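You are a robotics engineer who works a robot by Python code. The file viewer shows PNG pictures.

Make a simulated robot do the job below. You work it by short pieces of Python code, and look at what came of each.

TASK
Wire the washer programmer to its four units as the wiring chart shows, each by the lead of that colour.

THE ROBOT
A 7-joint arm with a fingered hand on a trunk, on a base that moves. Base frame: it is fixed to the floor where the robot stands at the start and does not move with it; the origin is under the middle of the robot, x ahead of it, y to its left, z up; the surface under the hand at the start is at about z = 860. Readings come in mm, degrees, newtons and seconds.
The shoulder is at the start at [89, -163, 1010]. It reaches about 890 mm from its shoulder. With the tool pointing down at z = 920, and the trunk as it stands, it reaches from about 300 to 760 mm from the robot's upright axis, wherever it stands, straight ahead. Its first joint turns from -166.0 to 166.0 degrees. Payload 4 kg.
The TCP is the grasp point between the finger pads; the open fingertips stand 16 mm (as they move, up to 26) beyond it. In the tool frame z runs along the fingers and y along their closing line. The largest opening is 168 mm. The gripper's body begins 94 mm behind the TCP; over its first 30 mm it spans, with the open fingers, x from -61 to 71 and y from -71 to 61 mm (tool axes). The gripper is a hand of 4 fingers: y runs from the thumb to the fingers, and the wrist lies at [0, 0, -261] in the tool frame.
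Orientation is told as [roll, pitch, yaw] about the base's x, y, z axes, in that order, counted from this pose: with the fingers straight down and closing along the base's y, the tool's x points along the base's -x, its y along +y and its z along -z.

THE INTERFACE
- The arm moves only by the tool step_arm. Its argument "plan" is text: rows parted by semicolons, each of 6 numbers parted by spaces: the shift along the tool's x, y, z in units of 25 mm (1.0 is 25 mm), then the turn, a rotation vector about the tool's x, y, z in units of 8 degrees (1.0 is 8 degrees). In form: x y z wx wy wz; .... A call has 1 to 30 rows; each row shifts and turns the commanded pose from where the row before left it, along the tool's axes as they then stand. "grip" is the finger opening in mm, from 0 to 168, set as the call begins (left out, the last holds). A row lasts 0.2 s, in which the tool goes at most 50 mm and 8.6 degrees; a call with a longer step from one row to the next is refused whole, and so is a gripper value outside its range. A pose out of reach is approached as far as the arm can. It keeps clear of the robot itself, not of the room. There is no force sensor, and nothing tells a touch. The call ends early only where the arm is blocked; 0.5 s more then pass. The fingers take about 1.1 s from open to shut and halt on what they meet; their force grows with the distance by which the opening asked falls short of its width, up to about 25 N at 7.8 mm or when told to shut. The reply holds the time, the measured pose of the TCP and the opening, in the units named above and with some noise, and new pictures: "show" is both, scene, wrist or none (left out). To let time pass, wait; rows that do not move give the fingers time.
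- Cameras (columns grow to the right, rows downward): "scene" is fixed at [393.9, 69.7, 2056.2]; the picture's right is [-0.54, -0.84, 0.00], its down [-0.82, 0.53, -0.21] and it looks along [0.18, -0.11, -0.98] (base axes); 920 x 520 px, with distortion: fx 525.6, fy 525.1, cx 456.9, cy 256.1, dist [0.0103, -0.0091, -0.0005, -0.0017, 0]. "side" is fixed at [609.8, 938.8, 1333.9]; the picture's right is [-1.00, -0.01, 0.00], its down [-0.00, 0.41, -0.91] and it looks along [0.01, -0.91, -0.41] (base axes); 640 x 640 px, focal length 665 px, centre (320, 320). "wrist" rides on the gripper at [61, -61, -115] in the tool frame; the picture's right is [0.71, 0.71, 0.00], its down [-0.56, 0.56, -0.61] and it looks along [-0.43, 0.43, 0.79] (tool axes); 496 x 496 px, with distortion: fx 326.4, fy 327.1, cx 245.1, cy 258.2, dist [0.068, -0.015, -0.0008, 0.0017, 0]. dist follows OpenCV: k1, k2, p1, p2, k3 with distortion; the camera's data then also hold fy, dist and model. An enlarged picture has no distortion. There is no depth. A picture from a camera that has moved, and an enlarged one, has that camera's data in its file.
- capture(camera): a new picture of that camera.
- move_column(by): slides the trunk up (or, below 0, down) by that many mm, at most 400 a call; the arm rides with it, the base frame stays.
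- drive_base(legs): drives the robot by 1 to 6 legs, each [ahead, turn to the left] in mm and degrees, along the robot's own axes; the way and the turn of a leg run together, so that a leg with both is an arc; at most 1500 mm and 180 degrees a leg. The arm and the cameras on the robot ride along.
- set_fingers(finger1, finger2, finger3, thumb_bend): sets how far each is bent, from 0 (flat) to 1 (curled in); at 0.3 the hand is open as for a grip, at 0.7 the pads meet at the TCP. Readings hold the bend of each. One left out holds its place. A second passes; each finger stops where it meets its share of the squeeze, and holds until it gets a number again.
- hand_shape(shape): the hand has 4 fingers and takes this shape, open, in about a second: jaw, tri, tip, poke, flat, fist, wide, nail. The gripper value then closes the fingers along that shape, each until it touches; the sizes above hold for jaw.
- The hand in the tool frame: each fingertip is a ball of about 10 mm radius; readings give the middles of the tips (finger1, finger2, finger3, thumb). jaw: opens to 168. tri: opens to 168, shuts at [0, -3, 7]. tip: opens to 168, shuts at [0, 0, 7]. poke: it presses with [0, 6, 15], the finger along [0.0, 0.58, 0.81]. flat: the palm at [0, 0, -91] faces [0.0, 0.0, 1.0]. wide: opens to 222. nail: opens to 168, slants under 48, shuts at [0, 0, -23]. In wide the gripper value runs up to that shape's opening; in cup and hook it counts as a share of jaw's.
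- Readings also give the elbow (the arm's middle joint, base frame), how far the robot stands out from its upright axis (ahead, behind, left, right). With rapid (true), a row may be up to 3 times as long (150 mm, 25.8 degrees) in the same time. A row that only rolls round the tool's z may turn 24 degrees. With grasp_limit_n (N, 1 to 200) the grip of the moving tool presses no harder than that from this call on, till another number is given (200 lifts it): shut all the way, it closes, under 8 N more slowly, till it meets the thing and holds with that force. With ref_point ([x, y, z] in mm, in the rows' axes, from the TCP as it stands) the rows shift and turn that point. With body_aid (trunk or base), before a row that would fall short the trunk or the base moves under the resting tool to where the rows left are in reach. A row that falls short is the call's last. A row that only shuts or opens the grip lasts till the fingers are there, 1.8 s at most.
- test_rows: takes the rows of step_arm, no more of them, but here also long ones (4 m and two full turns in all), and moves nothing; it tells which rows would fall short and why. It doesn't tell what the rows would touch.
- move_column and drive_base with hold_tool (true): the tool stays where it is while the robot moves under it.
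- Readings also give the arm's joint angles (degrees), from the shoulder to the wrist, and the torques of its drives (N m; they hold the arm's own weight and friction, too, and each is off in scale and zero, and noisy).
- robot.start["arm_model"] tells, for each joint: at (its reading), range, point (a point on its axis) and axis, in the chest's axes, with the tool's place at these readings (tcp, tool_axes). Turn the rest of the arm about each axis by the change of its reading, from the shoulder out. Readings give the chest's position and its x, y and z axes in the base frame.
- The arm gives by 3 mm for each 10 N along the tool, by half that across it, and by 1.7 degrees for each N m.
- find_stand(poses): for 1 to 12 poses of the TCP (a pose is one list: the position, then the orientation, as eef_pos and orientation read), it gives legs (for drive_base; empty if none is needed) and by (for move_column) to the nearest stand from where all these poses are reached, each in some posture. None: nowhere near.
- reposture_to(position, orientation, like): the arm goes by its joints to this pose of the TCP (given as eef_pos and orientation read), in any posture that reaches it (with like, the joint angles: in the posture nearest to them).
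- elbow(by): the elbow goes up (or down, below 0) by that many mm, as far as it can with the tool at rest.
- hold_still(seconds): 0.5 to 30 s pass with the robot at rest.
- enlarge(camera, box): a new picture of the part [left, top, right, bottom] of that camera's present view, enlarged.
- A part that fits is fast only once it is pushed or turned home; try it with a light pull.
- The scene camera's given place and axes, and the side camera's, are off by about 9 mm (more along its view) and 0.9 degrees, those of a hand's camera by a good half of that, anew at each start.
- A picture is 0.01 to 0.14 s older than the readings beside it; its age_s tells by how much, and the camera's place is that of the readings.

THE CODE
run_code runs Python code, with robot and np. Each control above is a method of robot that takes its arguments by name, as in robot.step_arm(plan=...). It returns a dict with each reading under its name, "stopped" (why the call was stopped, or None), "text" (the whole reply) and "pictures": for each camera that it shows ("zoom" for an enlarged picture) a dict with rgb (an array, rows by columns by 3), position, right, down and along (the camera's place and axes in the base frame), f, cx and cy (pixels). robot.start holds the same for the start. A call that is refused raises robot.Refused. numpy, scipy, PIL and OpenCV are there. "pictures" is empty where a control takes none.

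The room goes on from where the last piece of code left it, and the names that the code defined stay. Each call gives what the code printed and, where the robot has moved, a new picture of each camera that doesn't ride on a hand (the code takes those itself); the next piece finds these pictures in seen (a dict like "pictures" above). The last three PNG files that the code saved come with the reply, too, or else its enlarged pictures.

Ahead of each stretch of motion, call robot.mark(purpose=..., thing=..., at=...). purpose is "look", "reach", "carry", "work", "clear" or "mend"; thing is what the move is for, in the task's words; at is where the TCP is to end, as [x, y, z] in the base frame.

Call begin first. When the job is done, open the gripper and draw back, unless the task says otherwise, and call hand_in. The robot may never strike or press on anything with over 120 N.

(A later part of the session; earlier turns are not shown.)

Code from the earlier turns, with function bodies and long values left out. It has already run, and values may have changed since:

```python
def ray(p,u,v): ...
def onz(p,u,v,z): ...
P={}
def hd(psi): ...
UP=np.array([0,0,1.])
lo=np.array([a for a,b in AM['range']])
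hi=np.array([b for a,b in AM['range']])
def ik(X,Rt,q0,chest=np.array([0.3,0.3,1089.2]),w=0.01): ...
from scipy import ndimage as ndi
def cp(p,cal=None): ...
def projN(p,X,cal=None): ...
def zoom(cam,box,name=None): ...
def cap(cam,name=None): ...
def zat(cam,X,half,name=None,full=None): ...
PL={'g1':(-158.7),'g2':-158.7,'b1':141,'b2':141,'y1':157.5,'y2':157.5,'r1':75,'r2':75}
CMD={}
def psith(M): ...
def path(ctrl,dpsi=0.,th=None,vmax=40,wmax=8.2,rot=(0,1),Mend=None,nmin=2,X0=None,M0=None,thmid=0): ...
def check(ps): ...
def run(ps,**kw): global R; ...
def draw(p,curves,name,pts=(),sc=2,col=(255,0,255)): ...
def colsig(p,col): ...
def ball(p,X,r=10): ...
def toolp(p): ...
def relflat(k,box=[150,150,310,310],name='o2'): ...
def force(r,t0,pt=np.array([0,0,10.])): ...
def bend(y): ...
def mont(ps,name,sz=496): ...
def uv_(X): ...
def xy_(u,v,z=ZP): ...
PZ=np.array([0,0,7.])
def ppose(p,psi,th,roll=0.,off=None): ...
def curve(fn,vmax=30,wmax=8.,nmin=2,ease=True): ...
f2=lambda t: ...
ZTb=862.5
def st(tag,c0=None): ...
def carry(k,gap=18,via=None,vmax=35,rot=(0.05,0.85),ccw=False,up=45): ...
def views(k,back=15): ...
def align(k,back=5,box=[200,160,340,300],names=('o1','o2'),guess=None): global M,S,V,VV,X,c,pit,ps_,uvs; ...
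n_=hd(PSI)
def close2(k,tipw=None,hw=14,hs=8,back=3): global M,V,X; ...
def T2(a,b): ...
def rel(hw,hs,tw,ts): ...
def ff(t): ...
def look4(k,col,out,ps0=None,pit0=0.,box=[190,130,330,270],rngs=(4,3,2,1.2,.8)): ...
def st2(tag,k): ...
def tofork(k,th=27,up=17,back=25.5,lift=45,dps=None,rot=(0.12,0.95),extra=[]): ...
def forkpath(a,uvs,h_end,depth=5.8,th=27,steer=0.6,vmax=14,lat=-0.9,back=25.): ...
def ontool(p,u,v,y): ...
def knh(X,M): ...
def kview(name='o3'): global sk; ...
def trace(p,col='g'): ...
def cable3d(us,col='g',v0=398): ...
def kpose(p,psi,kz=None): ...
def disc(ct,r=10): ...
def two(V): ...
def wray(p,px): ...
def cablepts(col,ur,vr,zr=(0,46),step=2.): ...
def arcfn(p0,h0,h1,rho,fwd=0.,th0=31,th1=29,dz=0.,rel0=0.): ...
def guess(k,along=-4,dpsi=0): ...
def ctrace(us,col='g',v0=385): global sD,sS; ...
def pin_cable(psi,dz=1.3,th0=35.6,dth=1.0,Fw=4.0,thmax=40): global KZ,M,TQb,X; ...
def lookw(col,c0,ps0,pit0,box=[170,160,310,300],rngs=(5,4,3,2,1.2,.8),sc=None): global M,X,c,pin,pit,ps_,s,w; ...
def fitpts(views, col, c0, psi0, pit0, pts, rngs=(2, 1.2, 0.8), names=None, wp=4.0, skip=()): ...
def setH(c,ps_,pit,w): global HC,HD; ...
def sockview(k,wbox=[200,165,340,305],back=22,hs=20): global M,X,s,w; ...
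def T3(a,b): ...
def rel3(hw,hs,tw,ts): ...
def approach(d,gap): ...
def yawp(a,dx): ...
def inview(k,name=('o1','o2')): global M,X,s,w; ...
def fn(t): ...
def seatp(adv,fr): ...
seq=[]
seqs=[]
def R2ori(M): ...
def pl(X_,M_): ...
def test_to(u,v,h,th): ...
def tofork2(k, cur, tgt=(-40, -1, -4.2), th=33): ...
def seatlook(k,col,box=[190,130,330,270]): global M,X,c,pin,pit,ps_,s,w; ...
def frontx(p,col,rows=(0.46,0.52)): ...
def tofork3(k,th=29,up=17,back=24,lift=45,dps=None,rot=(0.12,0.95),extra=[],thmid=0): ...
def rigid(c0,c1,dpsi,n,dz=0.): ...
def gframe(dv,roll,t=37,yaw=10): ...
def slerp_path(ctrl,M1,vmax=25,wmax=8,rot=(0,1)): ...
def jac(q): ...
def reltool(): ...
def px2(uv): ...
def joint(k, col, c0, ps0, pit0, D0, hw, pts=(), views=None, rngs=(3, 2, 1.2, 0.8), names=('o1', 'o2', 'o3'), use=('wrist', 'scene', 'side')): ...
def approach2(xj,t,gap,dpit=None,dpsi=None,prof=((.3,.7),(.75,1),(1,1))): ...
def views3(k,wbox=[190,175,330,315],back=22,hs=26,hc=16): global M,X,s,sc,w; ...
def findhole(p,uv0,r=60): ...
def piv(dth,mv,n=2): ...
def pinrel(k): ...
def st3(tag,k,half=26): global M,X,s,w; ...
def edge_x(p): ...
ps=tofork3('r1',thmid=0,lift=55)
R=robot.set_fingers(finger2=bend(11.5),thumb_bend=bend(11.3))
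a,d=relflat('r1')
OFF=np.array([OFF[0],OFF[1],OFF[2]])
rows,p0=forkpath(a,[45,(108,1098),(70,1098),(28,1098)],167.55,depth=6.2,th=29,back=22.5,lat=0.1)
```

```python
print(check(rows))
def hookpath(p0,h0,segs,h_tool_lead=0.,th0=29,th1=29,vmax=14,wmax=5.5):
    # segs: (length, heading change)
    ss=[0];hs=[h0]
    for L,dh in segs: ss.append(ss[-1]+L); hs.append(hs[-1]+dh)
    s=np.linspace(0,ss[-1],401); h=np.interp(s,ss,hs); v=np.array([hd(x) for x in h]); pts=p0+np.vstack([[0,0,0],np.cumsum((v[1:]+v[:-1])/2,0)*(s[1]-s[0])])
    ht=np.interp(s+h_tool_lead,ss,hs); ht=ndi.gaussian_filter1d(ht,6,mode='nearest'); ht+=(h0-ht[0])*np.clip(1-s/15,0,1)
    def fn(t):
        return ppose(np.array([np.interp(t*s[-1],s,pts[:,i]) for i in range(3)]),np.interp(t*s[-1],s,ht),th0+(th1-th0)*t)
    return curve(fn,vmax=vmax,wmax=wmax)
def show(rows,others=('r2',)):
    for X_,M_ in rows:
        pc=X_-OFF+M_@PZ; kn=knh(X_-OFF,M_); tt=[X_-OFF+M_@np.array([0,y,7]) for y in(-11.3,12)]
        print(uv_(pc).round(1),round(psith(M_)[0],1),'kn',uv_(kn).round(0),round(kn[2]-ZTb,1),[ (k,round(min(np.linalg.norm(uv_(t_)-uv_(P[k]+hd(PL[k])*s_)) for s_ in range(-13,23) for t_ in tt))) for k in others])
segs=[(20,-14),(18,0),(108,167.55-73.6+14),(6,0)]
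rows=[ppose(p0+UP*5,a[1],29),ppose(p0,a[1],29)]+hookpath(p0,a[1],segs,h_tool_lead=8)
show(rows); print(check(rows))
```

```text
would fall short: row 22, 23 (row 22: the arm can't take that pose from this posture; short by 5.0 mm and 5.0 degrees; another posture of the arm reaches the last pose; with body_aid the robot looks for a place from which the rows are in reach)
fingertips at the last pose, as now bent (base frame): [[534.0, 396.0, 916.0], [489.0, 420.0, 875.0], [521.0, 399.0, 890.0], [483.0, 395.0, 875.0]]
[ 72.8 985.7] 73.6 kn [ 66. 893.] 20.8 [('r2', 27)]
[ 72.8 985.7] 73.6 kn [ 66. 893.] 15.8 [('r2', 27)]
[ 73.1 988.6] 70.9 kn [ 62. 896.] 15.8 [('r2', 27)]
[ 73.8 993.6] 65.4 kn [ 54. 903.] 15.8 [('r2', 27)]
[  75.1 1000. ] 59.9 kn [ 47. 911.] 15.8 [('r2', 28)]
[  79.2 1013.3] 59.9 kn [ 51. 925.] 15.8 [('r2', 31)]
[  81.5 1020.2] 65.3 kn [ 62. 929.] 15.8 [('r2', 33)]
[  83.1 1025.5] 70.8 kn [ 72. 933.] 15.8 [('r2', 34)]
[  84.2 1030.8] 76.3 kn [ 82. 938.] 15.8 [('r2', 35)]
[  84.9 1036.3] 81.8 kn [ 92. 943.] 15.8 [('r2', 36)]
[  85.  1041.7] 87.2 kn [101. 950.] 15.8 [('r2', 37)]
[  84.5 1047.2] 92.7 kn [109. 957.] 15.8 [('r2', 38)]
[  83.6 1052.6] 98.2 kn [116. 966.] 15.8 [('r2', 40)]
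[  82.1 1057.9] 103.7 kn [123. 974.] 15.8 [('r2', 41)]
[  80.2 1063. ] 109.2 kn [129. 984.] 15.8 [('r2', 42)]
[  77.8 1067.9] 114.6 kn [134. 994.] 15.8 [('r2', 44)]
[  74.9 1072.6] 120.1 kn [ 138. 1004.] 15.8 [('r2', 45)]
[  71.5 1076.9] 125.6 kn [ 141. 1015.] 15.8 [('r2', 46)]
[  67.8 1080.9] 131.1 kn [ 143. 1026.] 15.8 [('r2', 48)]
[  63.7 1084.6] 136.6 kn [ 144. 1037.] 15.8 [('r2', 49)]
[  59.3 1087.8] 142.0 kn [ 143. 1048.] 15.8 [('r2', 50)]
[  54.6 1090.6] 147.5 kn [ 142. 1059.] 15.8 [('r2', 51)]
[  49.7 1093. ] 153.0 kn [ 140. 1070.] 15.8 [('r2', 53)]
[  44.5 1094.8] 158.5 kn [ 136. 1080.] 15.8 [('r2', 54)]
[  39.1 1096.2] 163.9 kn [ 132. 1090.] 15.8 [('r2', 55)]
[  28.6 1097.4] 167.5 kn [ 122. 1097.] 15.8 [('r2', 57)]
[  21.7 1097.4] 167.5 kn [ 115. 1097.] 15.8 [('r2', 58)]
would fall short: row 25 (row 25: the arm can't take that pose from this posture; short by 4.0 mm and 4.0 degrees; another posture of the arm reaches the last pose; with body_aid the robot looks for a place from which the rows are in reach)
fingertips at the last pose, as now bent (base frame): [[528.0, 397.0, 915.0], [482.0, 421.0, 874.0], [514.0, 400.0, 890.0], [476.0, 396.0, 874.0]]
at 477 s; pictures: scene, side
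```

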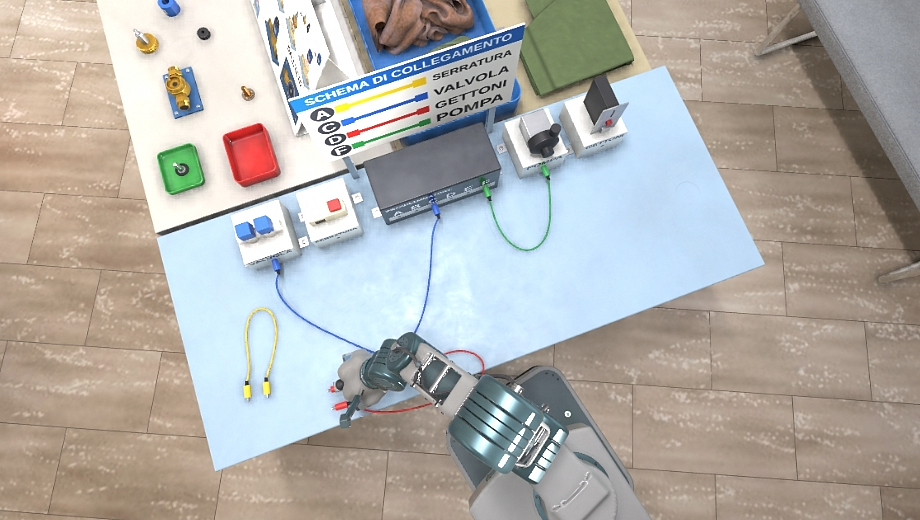

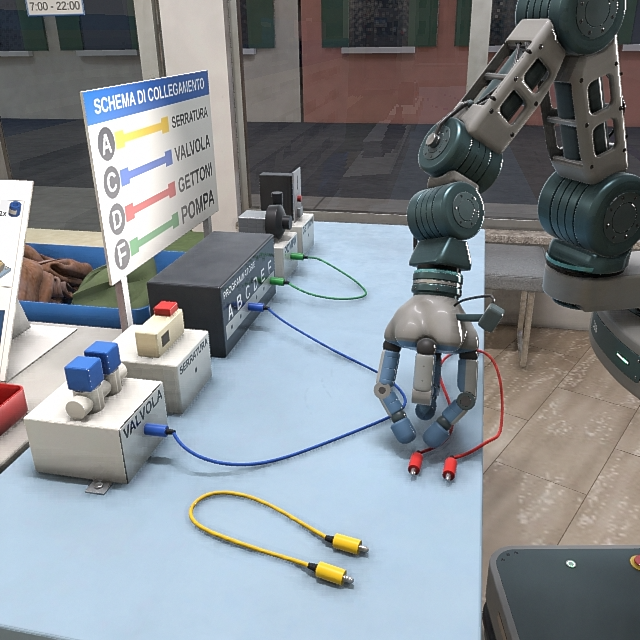

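```python
print(lo,hi)
for th1 in (29,26,24,21):
  for wm in (5.5,4.5):
    rows=[ppose(p0+UP*5,a[1],29),ppose(p0,a[1],29)]+hookpath(p0,a[1],segs,h_tool_lead=8,th1=th1,wmax=wm)
    print(th1,wm,len(rows),check(rows).split('\n')[0][:170])
rows=[ppose(p0+UP*5,a[1],29),ppose(p0,a[1],29)]+hookpath(p0,a[1],segs,h_tool_lead=8)
q=np.array(R['joint angles']); ch=np.array(R['chest position']); print(ch)
for X_,M_ in rows[1::2]:
    q,e=ik(X_,M_,q,chest=ch); print(q.round(0),round(e,1))
```

```text
[-164. -135.  -84.    2.  -84. -115. -172.] [164. 135. 118. 147.  84. 115. 172.]
29 5.5 27 would fall short: row 25 (row 25: the arm can't take that pose from this posture; short by 4.0 mm and 4.0 degrees; another posture of the arm reaches the last pose; with 
29 4.5 32 would fall short: row 28, 29, 30 (row 28: the arm can't take that pose from this posture; short by 5.0 mm and 6.0 degrees; another posture of the arm reaches the last pos
26 5.5 27 every row is in reach
26 4.5 32 every row is in reach
24 5.5 27 every row is in reach
24 4.5 32 every row is in reach
21 5.5 27 every row is in reach
21 4.5 32 every row is in reach
[  15.9   -0.4 1092.2]
[-11. -13.  14. 137. -22.   9.  47.] 0.0
[-15. -12.  12. 139. -18.   5.  56.] 0.0
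[-19. -11.  13. 137. -14.   4.  64.] 0.0
[-16. -12.  18. 130. -20.   9.  54.] 0.0
[-13. -12.  23. 123. -25.  15.  45.] 0.0
[-12. -13.  28. 115. -29.  22.  37.] 0.0
[-12. -13.  33. 107. -33.  30.  31.] 0.0
[-13. -13.  38.  97. -38.  38.  26.] 0.0
[-14. -12.  43.  88. -43.  45.  22.] 0.0
[-16. -10.  49.  77. -49.  53.  20.] 0.0
[-21.  -6.  56.  65. -60.  61.  22.] 0.0
[-30.   4.  64.  51. -77.  69.  29.] 6.2
[-32.   5.  63.  53. -75.  71.  21.] 12.8
at 477 s; pictures: scene, side
```

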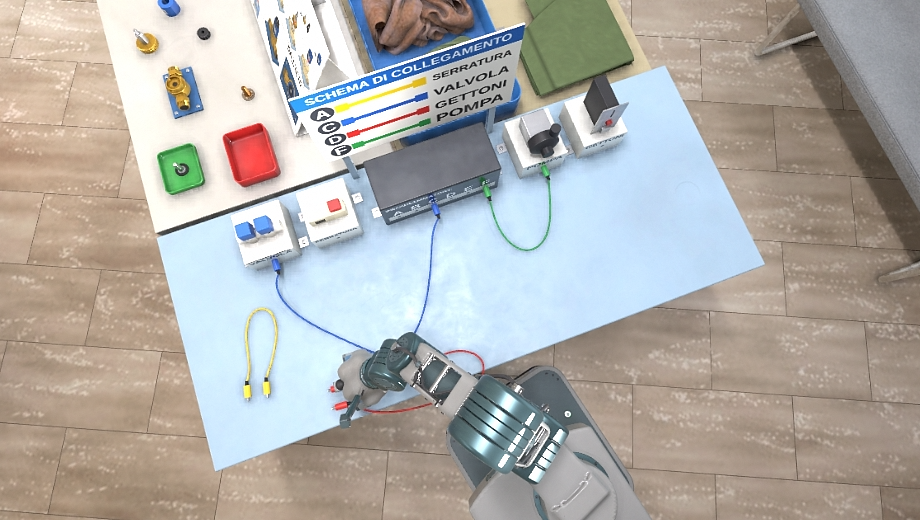

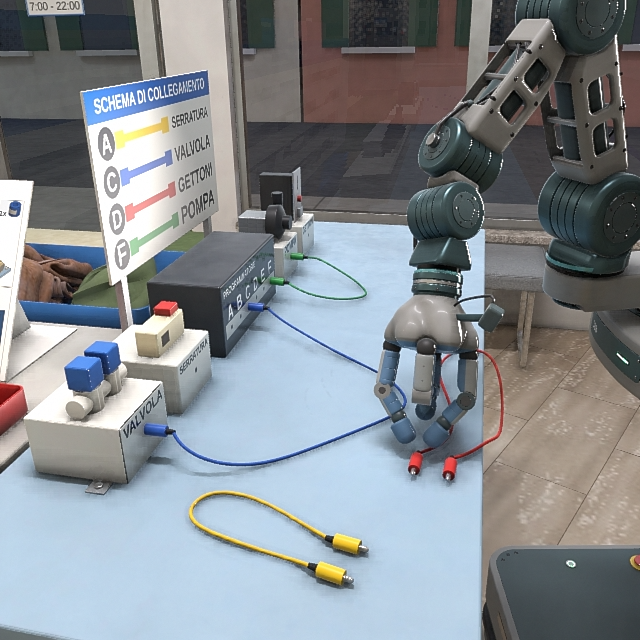

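```python
segs=[(20,-14),(18,0),(108,167.55-73.6+14),(2,0)]
rows=[ppose(p0+UP*5,a[1],29),ppose(p0,a[1],29)]+hookpath(p0,a[1],segs,h_tool_lead=8,th1=24); print(len(rows))
robot.mark(purpose='work',thing='slide red plug to the table edge',at=[float(v) for v in rows[-1][0]])
TQb=np.array(R['joint torques'])
run(rows[:9]); guess('r1',along=-19); a,d=relflat('r1',box=[150,130,330,310]); print(R['fingertips'][1::2],force(R,TQb),CMD['X']-toolp(cap('wrist'))[0])
zat('side',P['r1'],60,'o1');
```

```text
27
t 479.6 pos [525.8, 326.2, 880.7] err [-2.66, -0.38, -0.44] [0.07, -0.38, 0.29] q [-15.1, -12.4, 19.4, 127.1, -20.8, 13.3, 49.7] stopped None
r1 [530.24 344.83 869.27] 82.3 (73, 0.0742497965623517) pinch rel: along -17.4 left 0.2 up 5.9 psi tool 76.1 tcp [526.88 324.46 881.38]
[[0.0, 11.8, 6.1], [0.0, -11.3, 6.6]] [ 0.2  1.4 -3.2] [ 1.58  2.12 -0.25]
at 480 s; pictures: scene, side, o2.png, o1.png
```

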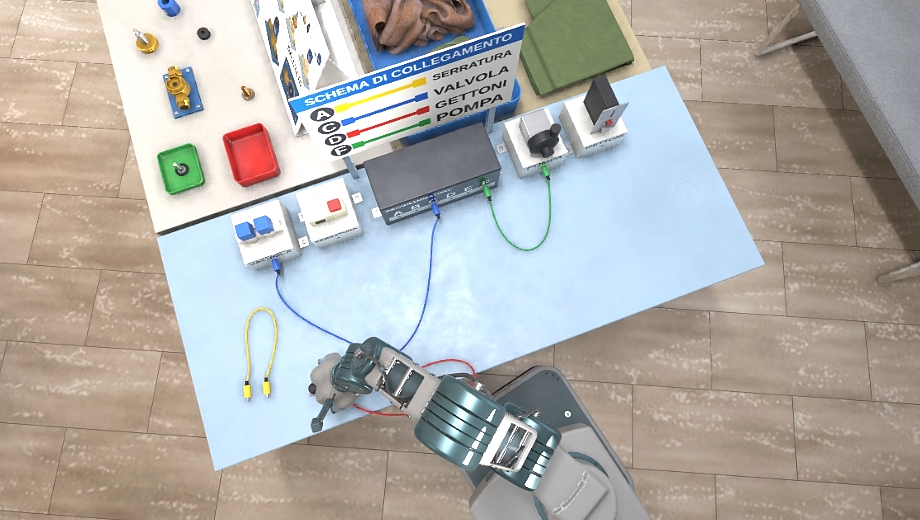

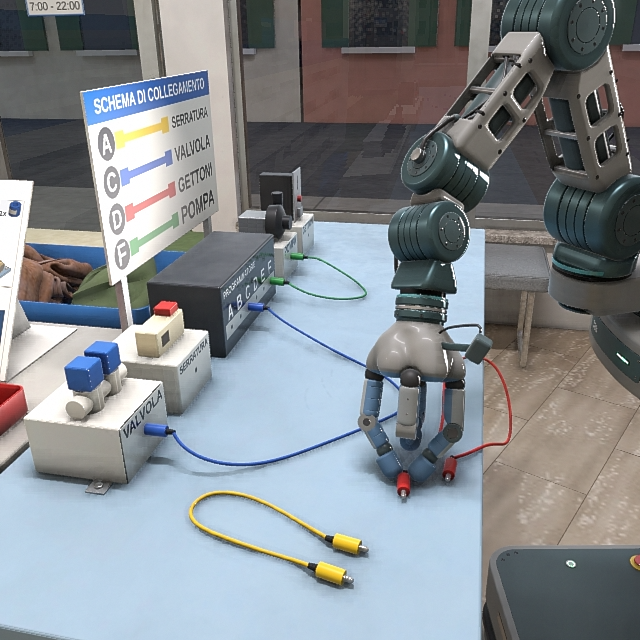

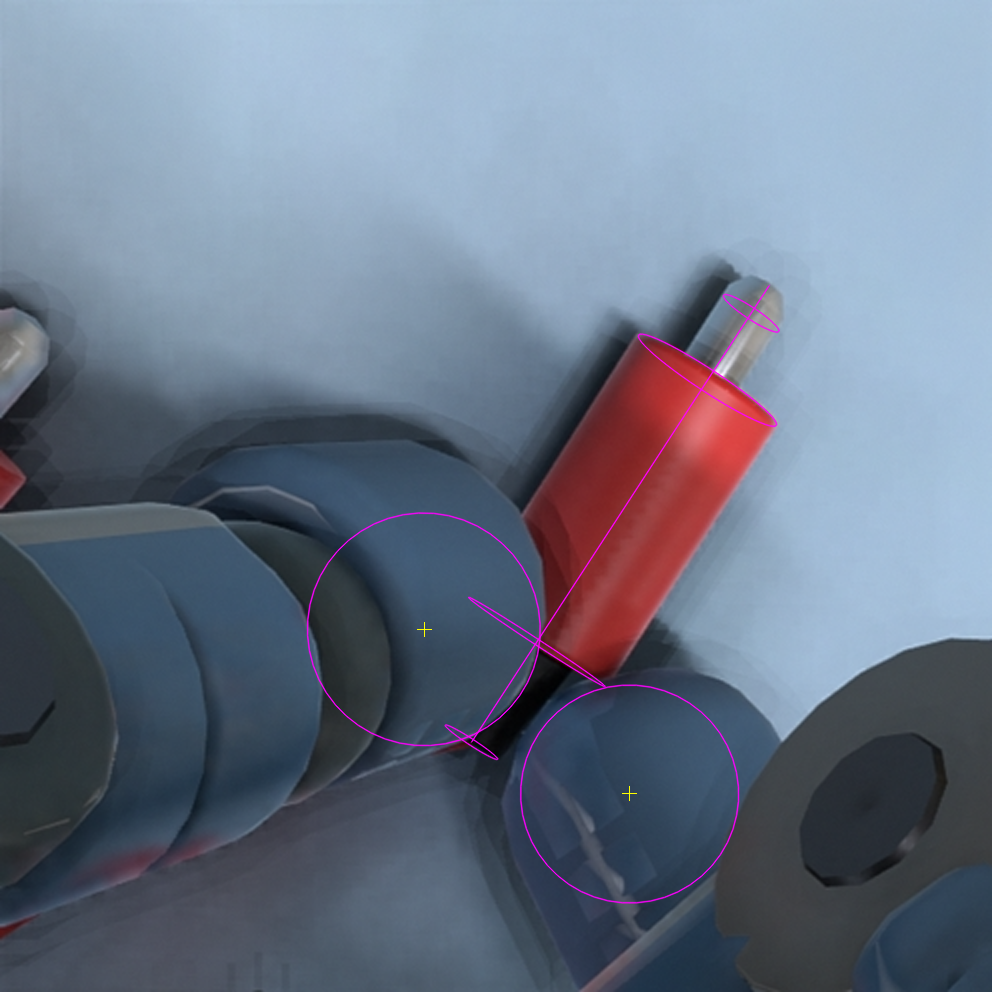

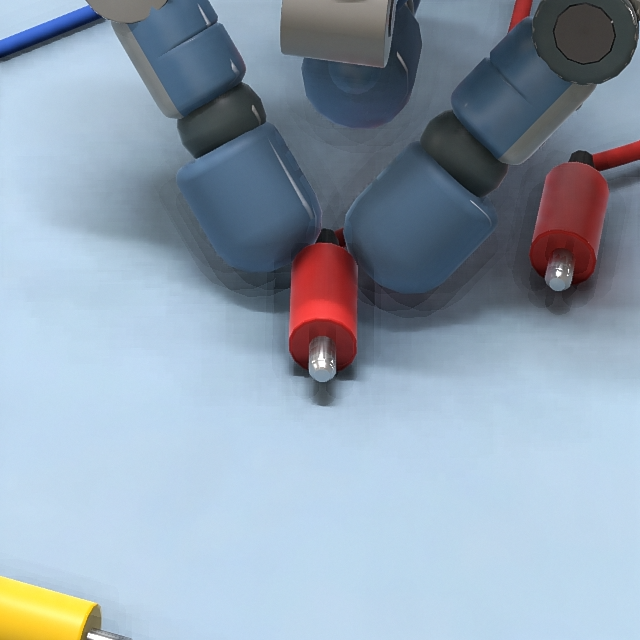

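```python
zat('scene',xy_(30,800,865),70,'o1'); zat('side',xy_(10,830,865),90,'o2');
```

```text
at 480 s; pictures: o1.png, o2.png
```

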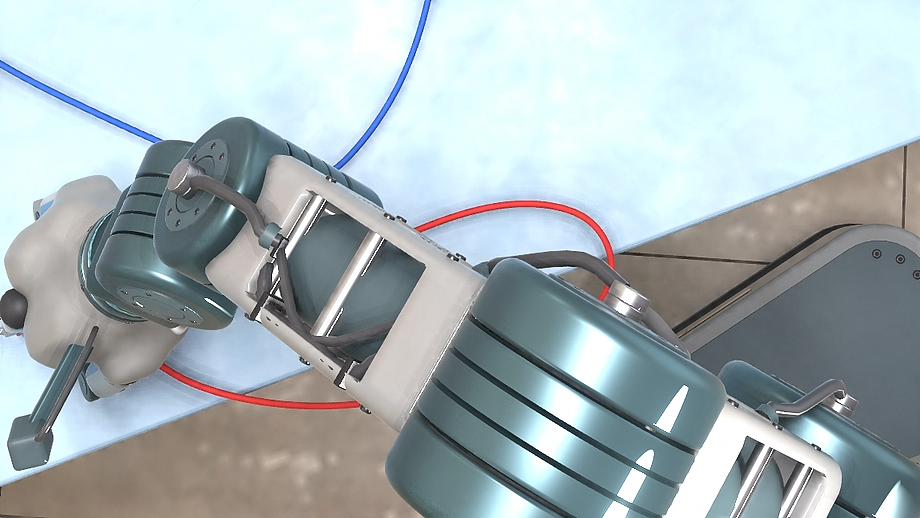

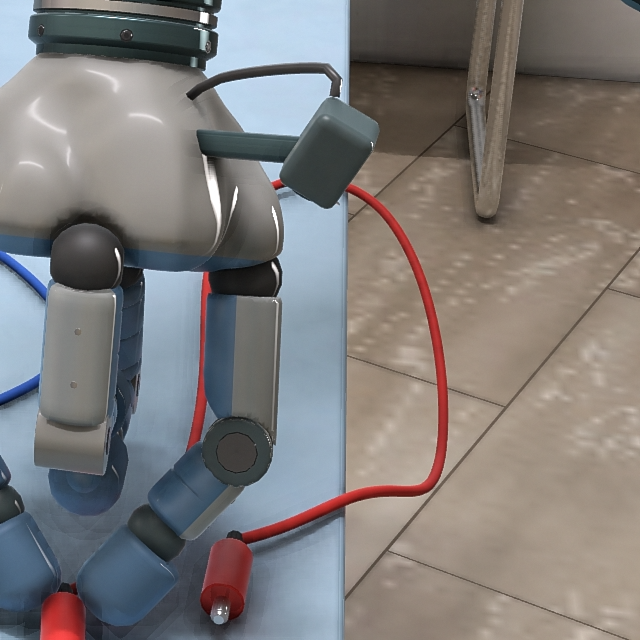

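```python
def sidepair(name='o1'):
    a_=zat('side',xy_(10,900,865),110); b_=zat('side',P['r2'],30); mont([a_,b_],name,800)
run(rows[9:18]); guess('r1',along=-18,dpsi=4); a,d=relflat('r1',box=[150,130,330,310]); print(uv_(a[0]),R['fingertips'][1::2],force(R,TQb),CMD['X']-toolp(cap('wrist'))[0])
sidepair()
```

```text
t 481.9 pos [526.2, 372.5, 883.3] err [-2.95, -1.99, 2.07] [0.54, -0.06, 0.04] q [-14.1, -13.6, 40.3, 91.0, -38.1, 45.0, 21.3] stopped None
r1 [520.22 390.27 869.27] 102.3 (70, 0.07809495102441866) pinch rel: along -14.7 left -3.7 up 7.4 psi tool 124.8 tcp [528.66 374.13 882.94]
[  63.23 1091.2 ] [[0.0, 11.8, 6.1], [0.0, -11.3, 6.6]] [-0.3  2.9 -8.3] [ 0.49  0.36 -1.71]
at 482 s; pictures: scene, side, o2.png, o1.png
```

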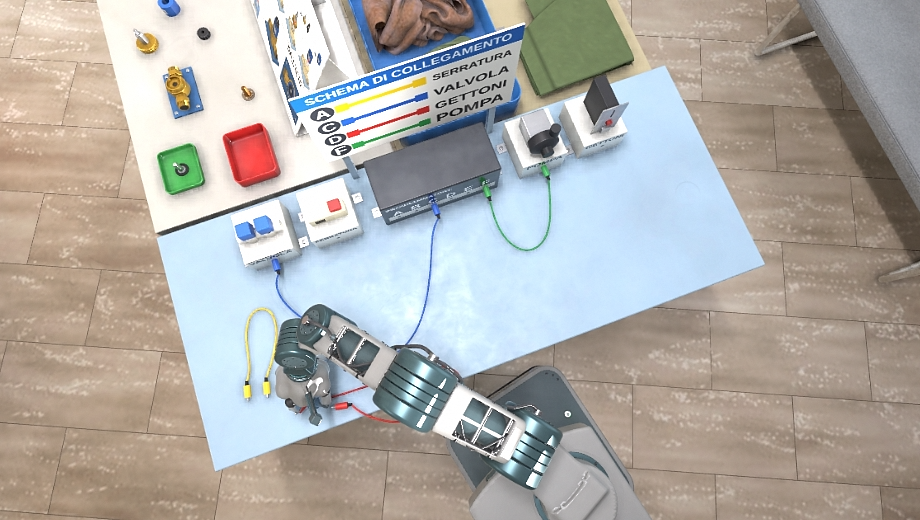

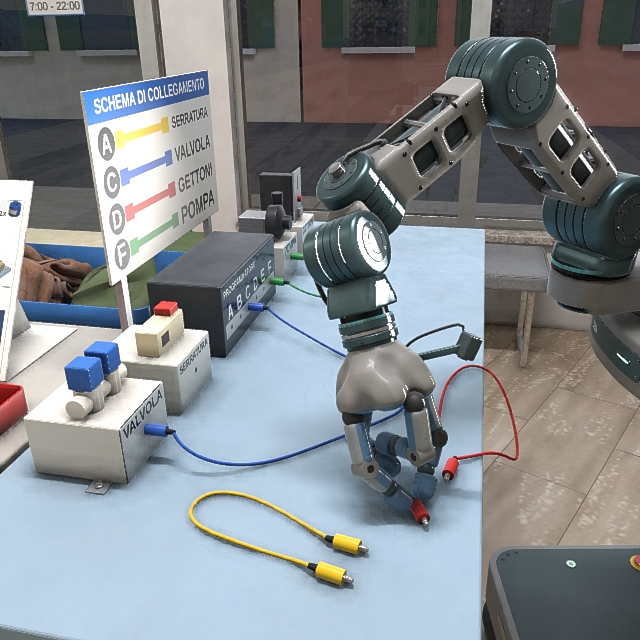

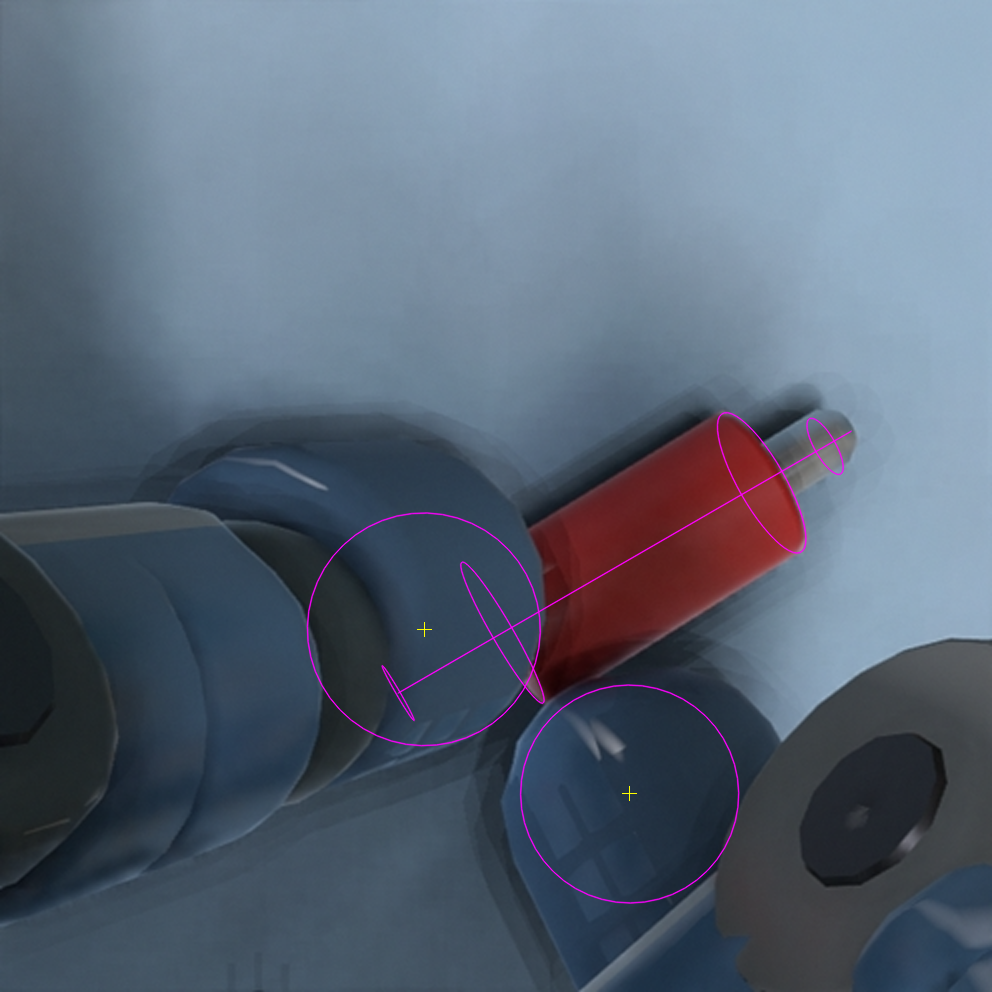

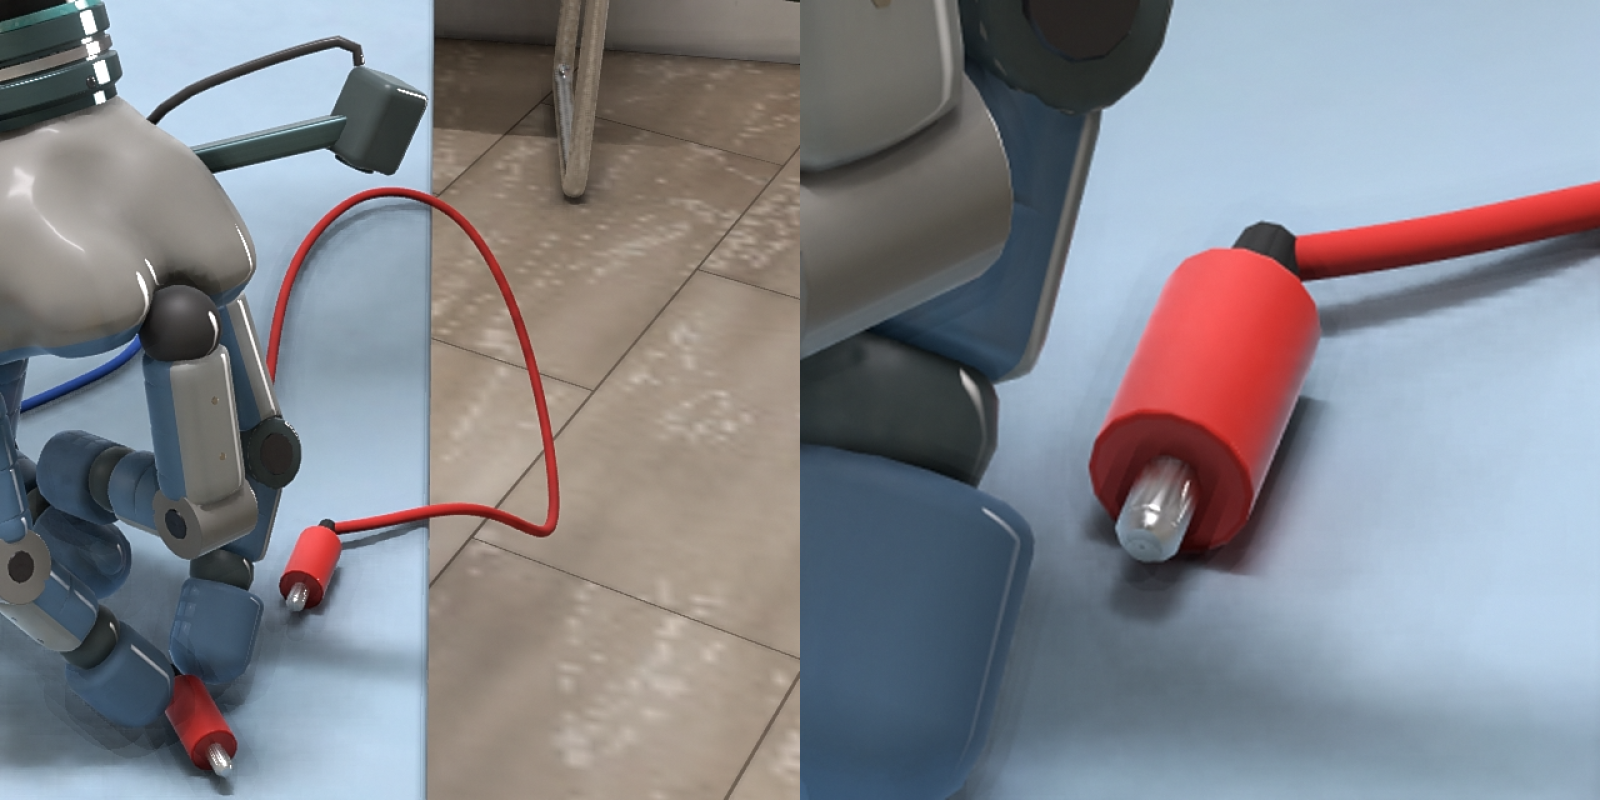

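```python
sD=zat('side',xy_(10,860,865),80,'o1'); sS=zat('scene',xy_(10,860,865),70,'o2')
def redpts(p,col='r',thr=0.25):
    S=colsig(p,col); return S
S=colsig(sD,'r'); print(S.max(),S.shape)
```

```text
0.5131665661653154 (640, 640)
at 482 s; pictures: o1.png, o2.png
```

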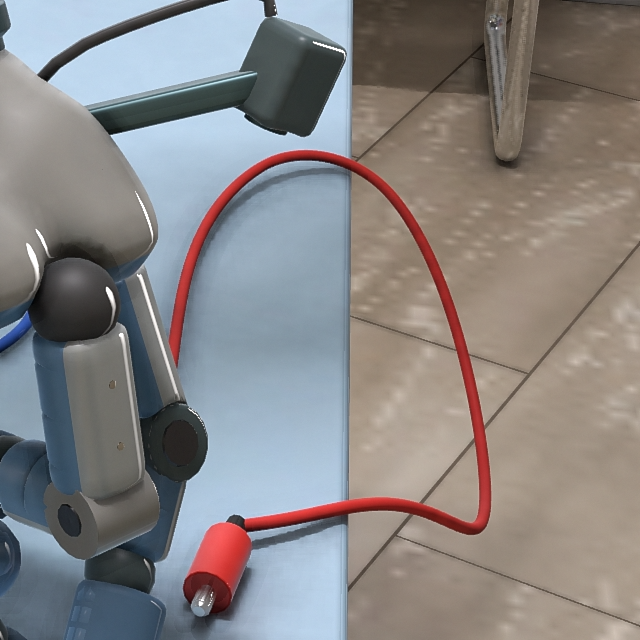

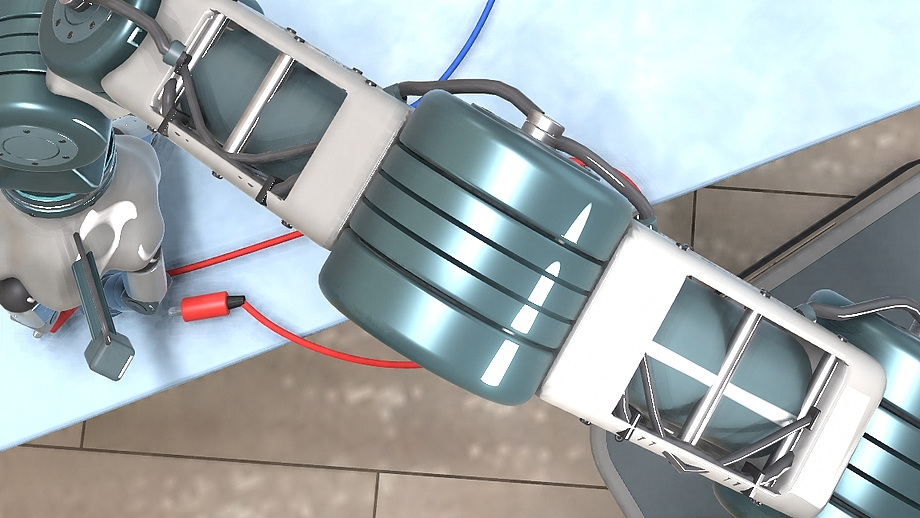

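```python
def maskpts(p,col,thr=0.2):
    S=colsig(p,col); return S>thr
def distmap(p,col,thr=0.2):
    from scipy.ndimage import distance_transform_edt as edt
    m=maskpts(p,col,thr); return edt(~m)-edt(m)
px=[(182,300),(200,230),(240,178),(300,156),(350,163),(378,180),(400,203),(422,240),(440,280),(456,335),(470,390),(481,445),(486,490),(475,529),(430,513),(385,503),(348,508),(290,518),(245,523)]
for p_ in [(182,300),(300,156),(350,163),(348,508)]: print(p_,uv_(onz(cp(sD),*p_,ZTb+2)).round(1))
print('r2 boot',uv_(onz(cp(sD),238,521,ZTb+9)), uv_(onz(cp(sS),243,301,ZTb+9)))
# epipolar matches with the scene picture
Dm=distmap(sS,'r')
for p_ in px:
    o,d=ray(cp(sD),*p_); zs=np.arange(-110,25,.5); Xs=np.array([o+d*(ZTb+z-o[2])/d[2] for z in zs]); uv=projN(sS,Xs); val=ndi.map_coordinates(Dm,uv[:,::-1].T,order=1,cval=99); i=np.argmin(val)
    print(p_,'best z %.1f'%zs[i],uv_(Xs[i]).round(0),'%.1f'%val[i],' | z=0:',uv_(Xs[220]).round(0),' z=-30:',uv_(Xs[160]).round(0))
```

```text
(182, 300) [ 54.8 855. ]
(300, 156) [ 18.3 742.6]
(350, 163) [  0.2 744.6]
(348, 508) [ -0.3 964.7]
r2 boot [ 31.22 987.76] [ 31.01 985.92]
(182, 300) best z -43.5 [ 57. 778.] 22.6  | z=0: [ 55. 852.]  z=-30: [ 56. 801.]
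(200, 230) best z -13.5 [ 52. 778.] 16.5  | z=0: [ 52. 802.]  z=-30: [ 53. 748.]
(240, 178) best z 7.5 [ 39. 775.] -1.6  | z=0: [ 39. 760.]  z=-30: [ 40. 704.]
(300, 156) best z 6.0 [ 18. 750.] -1.3  | z=0: [ 18. 739.]  z=-30: [ 17. 681.]
(350, 163) best z 4.0 [  0. 748.] 23.2  | z=0: [  0. 741.]  z=-30: [ -2. 683.]
(378, 180) best z -2.0 [-10. 748.] 41.3  | z=0: [-10. 752.]  z=-30: [-13. 695.]
(400, 203) best z -10.5 [-19. 749.] 55.8  | z=0: [-18. 768.]  z=-30: [-21. 712.]
(422, 240) best z -24.5 [-28. 750.] 70.7  | z=0: [-25. 794.]  z=-30: [-29. 740.]
(440, 280) best z 24.5 [-27. 864.] 65.6  | z=0: [-30. 821.]  z=-30: [-34. 769.]
(456, 335) best z 24.5 [-31. 897.] 10.4  | z=0: [-35. 856.]  z=-30: [-39. 806.]
(470, 390) best z 11.0 [-36. 907.] -3.4  | z=0: [-38. 889.]  z=-30: [-43. 841.]
(481, 445) best z -10.5 [-42. 904.] 2.8  | z=0: [-40. 920.]  z=-30: [-45. 874.]
(486, 490) best z -26.0 [-45. 906.] 6.7  | z=0: [-41. 944.]  z=-30: [-45. 900.]
(475, 529) best z -40.0 [-43. 907.] 2.1  | z=0: [-37. 965.]  z=-30: [-41. 922.]
(430, 513) best z -18.0 [-26. 933.] -3.8  | z=0: [-24. 960.]  z=-30: [-28. 916.]
(385, 503) best z -3.0 [-11. 953.] -3.9  | z=0: [-11. 957.]  z=-30: [-14. 913.]
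(348, 508) best z 2.0 [ -0. 965.] -3.4  | z=0: [ -0. 962.]  z=-30: [ -3. 918.]
(290, 518) best z 5.5 [ 16. 978.] -2.7  | z=0: [ 16. 970.]  z=-30: [ 15. 927.]
(245, 523) best z 15.0 [ 29. 997.] -3.8  | z=0: [ 29. 976.]  z=-30: [ 29. 933.]
at 482 s; pictures: none, as the robot has not moved
```

```python
Gp=xy_(-23,762,ZTb-8); print(Gp)
Xe,Me=ppose(Gp+UP*36,158,10); X0=CMD['X']
ps=path([X0+UP*50,X0+UP*60+(Xe-X0)*[.3,.3,0],Xe+UP*45,Xe],dpsi=158-psith(CMD['M'])[0],th=10,vmax=42,rot=(0.12,0.95))
print(len(ps),check(ps).split('\n')[0])
Xg,Mg=ppose(Gp,158,10); Xd,Md=ppose(xy_(275,790,ZTb+70),195,5)
p2=path([Xg+UP*90,Xg+UP*110+(Xd-Xg)*[.4,.4,0],Xd],dpsi=37,th=5,X0=Xg,M0=Mg,vmax=30)
print(len(p2),check(ps+[(Xg,Mg)]+p2).split('\n')[0])
q=np.array(R['joint angles']); ch=np.array(R['chest position'])
for X_,M_ in (ps+[(Xg,Mg)]+p2)[1::2]:
    q,e=ik(X_,M_,q,chest=ch); print(uv_(X_).round(0),round(X_[2]-ZTb),q.round(0),round(e,1))
```

```text
[365.05  87.4  854.5 ]
10 every row is in reach
13 every row is in reach
[  63. 1039.] 56 [-12. -16.  32.  96. -38.  51.  17.] 0.0
[ 40. 964.] 69 [ -5. -23.  19. 111. -31.  53.   4.] 0.0
[ 17. 888.] 70 [  2. -30.   7. 126. -24.  52.  -9.] 0.0
[ -6. 812.] 62 [  9. -37.  -4. 140. -17.  50. -21.] 0.0
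[-21. 765.] 34 [ 19. -50.  -5. 147. -11.  43. -29.] 0.0
[-20. 766.] 13 [ 20. -53.   1. 147. -10.  38. -31.] 0.0
[  9. 768.] 61 [ 22. -53.  -3. 138.  -9.  51. -41.] 0.0
[ 62. 773.] 83 [ 23. -50.   2. 126.  -7.  58. -53.] 0.0
[119. 779.] 90 [ 23. -46.  10. 114.  -5.  62. -65.] 0.0
[177. 784.] 89 [ 22. -41.  19. 102.  -3.  65. -76.] 0.0
[234. 790.] 83 [ 20. -36.  29.  88.  -1.  68. -85.] 0.0
[276. 794.] 76 [ 17. -31.  37.  76.   0.  72. -92.] 0.0
at 482 s; pictures: scene, side
```

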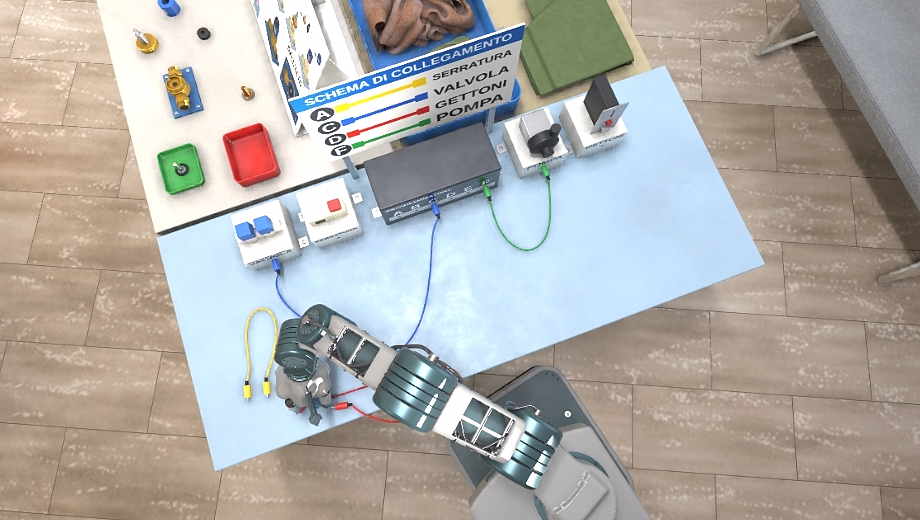

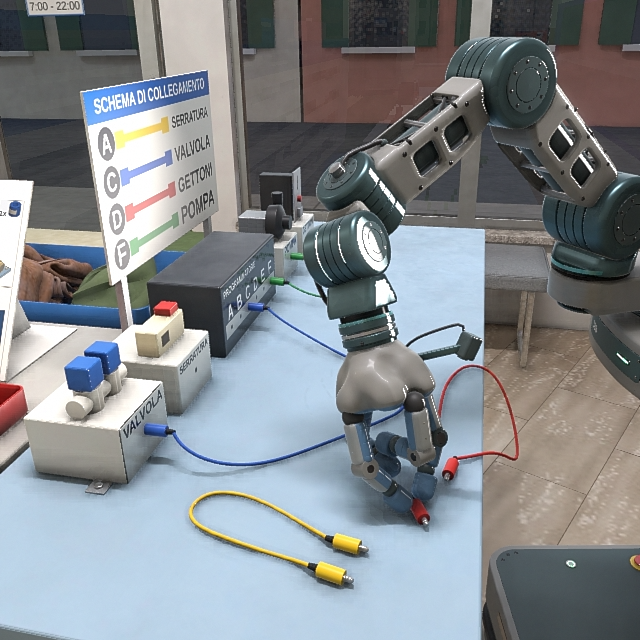

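```python
Xe,Me=ppose(Gp+UP*34,158,15); X0=CMD['X']
ps=path([X0+UP*55,X0+UP*60+(Xe-X0)*[.3,.3,0],Xe+UP*45,Xe],dpsi=158-psith(CMD['M'])[0],th=15,vmax=42,rot=(0.12,0.95)); print(check(ps).split('\n')[0])
robot.mark(purpose='mend',thing='red lead hanging over the table edge',at=[float(v) for v in Gp])
run(ps); R=robot.set_fingers(finger2=bend(21),thumb_bend=bend(21))
w=cap('wrist'); X,M=toolp(w); print(CMD['X']-X,R['fingertips'])
w=zoom('wrist',[100,100,400,400],'o1'); s=zat('side',Gp+UP*10,50,'o2')
```

```text
every row is in reach
t 484.5 pos [366.5, 87.2, 891.7] err [-1.93, -2.88, -3.01] [-0.02, -0.31, 0.37] q [22.3, -49.5, 0.2, 143.6, -15.8, 44.8, -30.7] stopped None
[0.78 2.79 1.79] [[-24.2, 0.0, -52.8], [0.5, 22.3, 7.5], [-24.1, -0.3, -24.7], [0.0, -22.2, 6.8]]
at 486 s; pictures: scene, side, o1.png, o2.png
```

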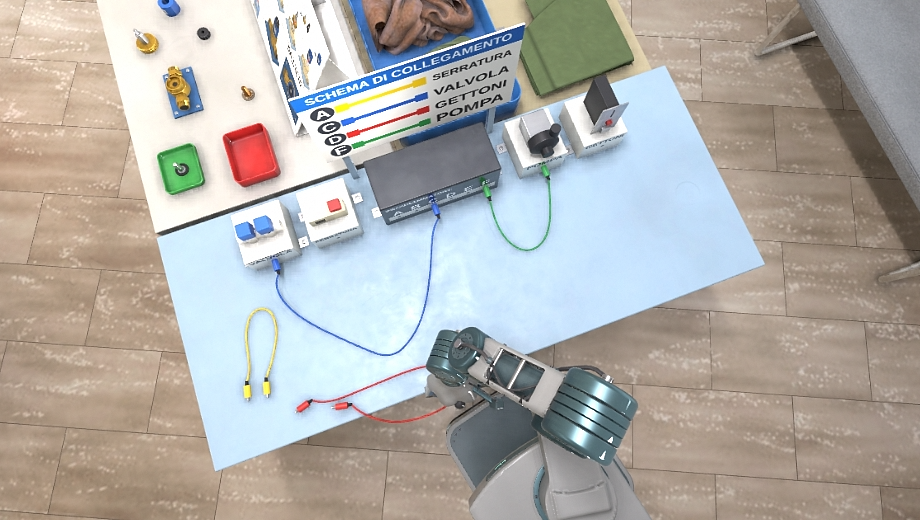

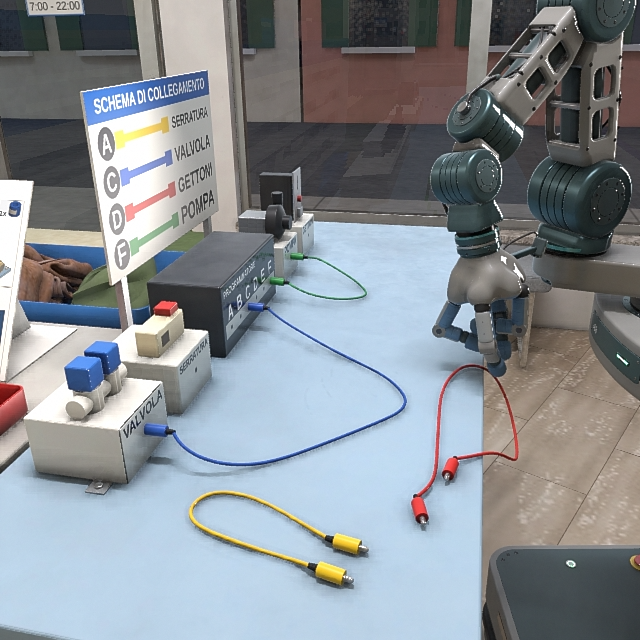

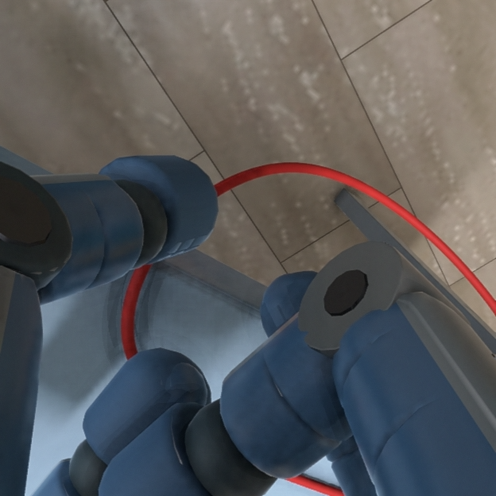

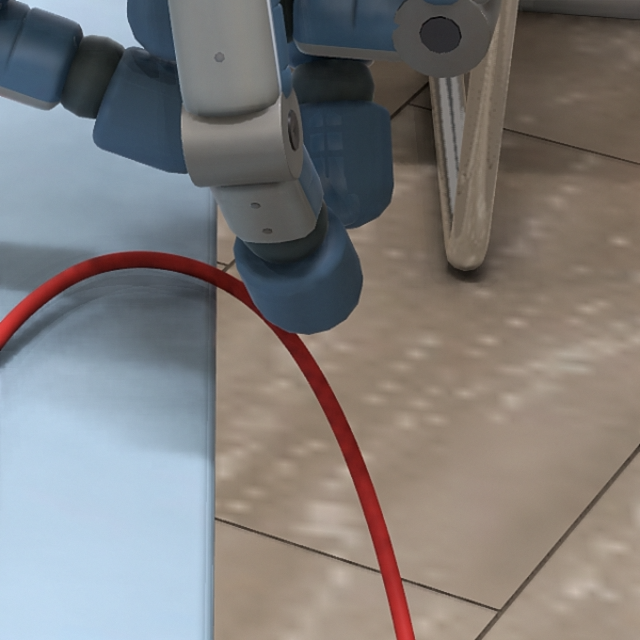

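```python
Dw=distmap(w,'r',0.15); Ds=distmap(s,'r',0.15)
# centre line in wrist picture
cl=[]
for x in range(222,490,12):
    col=colsig(w,'r')[120:330,x]; 
    if col.max()>0.2:
        ww=np.clip(col-0.15,0,None); cl.append((x,120+(ww@np.arange(len(ww)))/ww.sum()))
C3=[]
for p_ in cl:
    o,d=ray(cp(w),*p_); zs=np.arange(-70,10,.1); Xs=np.array([o+d*(ZTb+z-o[2])/d[2] for z in zs]); val=ndi.map_coordinates(Ds,projN(s,Xs)[:,::-1].T,order=1,cval=99)
    m=val<0
    if m.any():
        Xc=Xs[m].mean(0); C3.append(Xc); print(np.round(p_),uv_(Xc).round(1),round(Xc[2]-ZTb,1),m.sum())
pin=X+M@PZ; print('pinch',uv_(pin),pin[2]-ZTb)
draw(s,[ball(s,X+M@np.array(t),12.25) for t in R['fingertips'][1::2]]+[np.array([xy_(0,700,ZTb),xy_(0,900,ZTb)])],'o2')
draw(w,[np.array([xy_(0,700,ZTb),xy_(0,800,ZTb)])],'o1')
```

```text
[222. 187.] [-27.4 760.9] -20.4 53
[234. 180.] [-30.4 764.6] -24.8 58
[246. 175.] [-33.2 768.8] -29.2 60
[258. 172.] [-35.9 773.3] -33.8 69
[270. 169.] [-38.3 778.2] -38.3 76
[282. 167.] [-40.6 783.6] -42.8 83
[294. 167.] [-42.6 789.3] -47.1 85
[306. 168.] [-44.4 795.4] -50.9 95
[318. 170.] [-46.2 800.8] -52.2 53
pinch [-22.18 762.76] 23.6520210795328
at 486 s; pictures: o2.png, o1.png
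```

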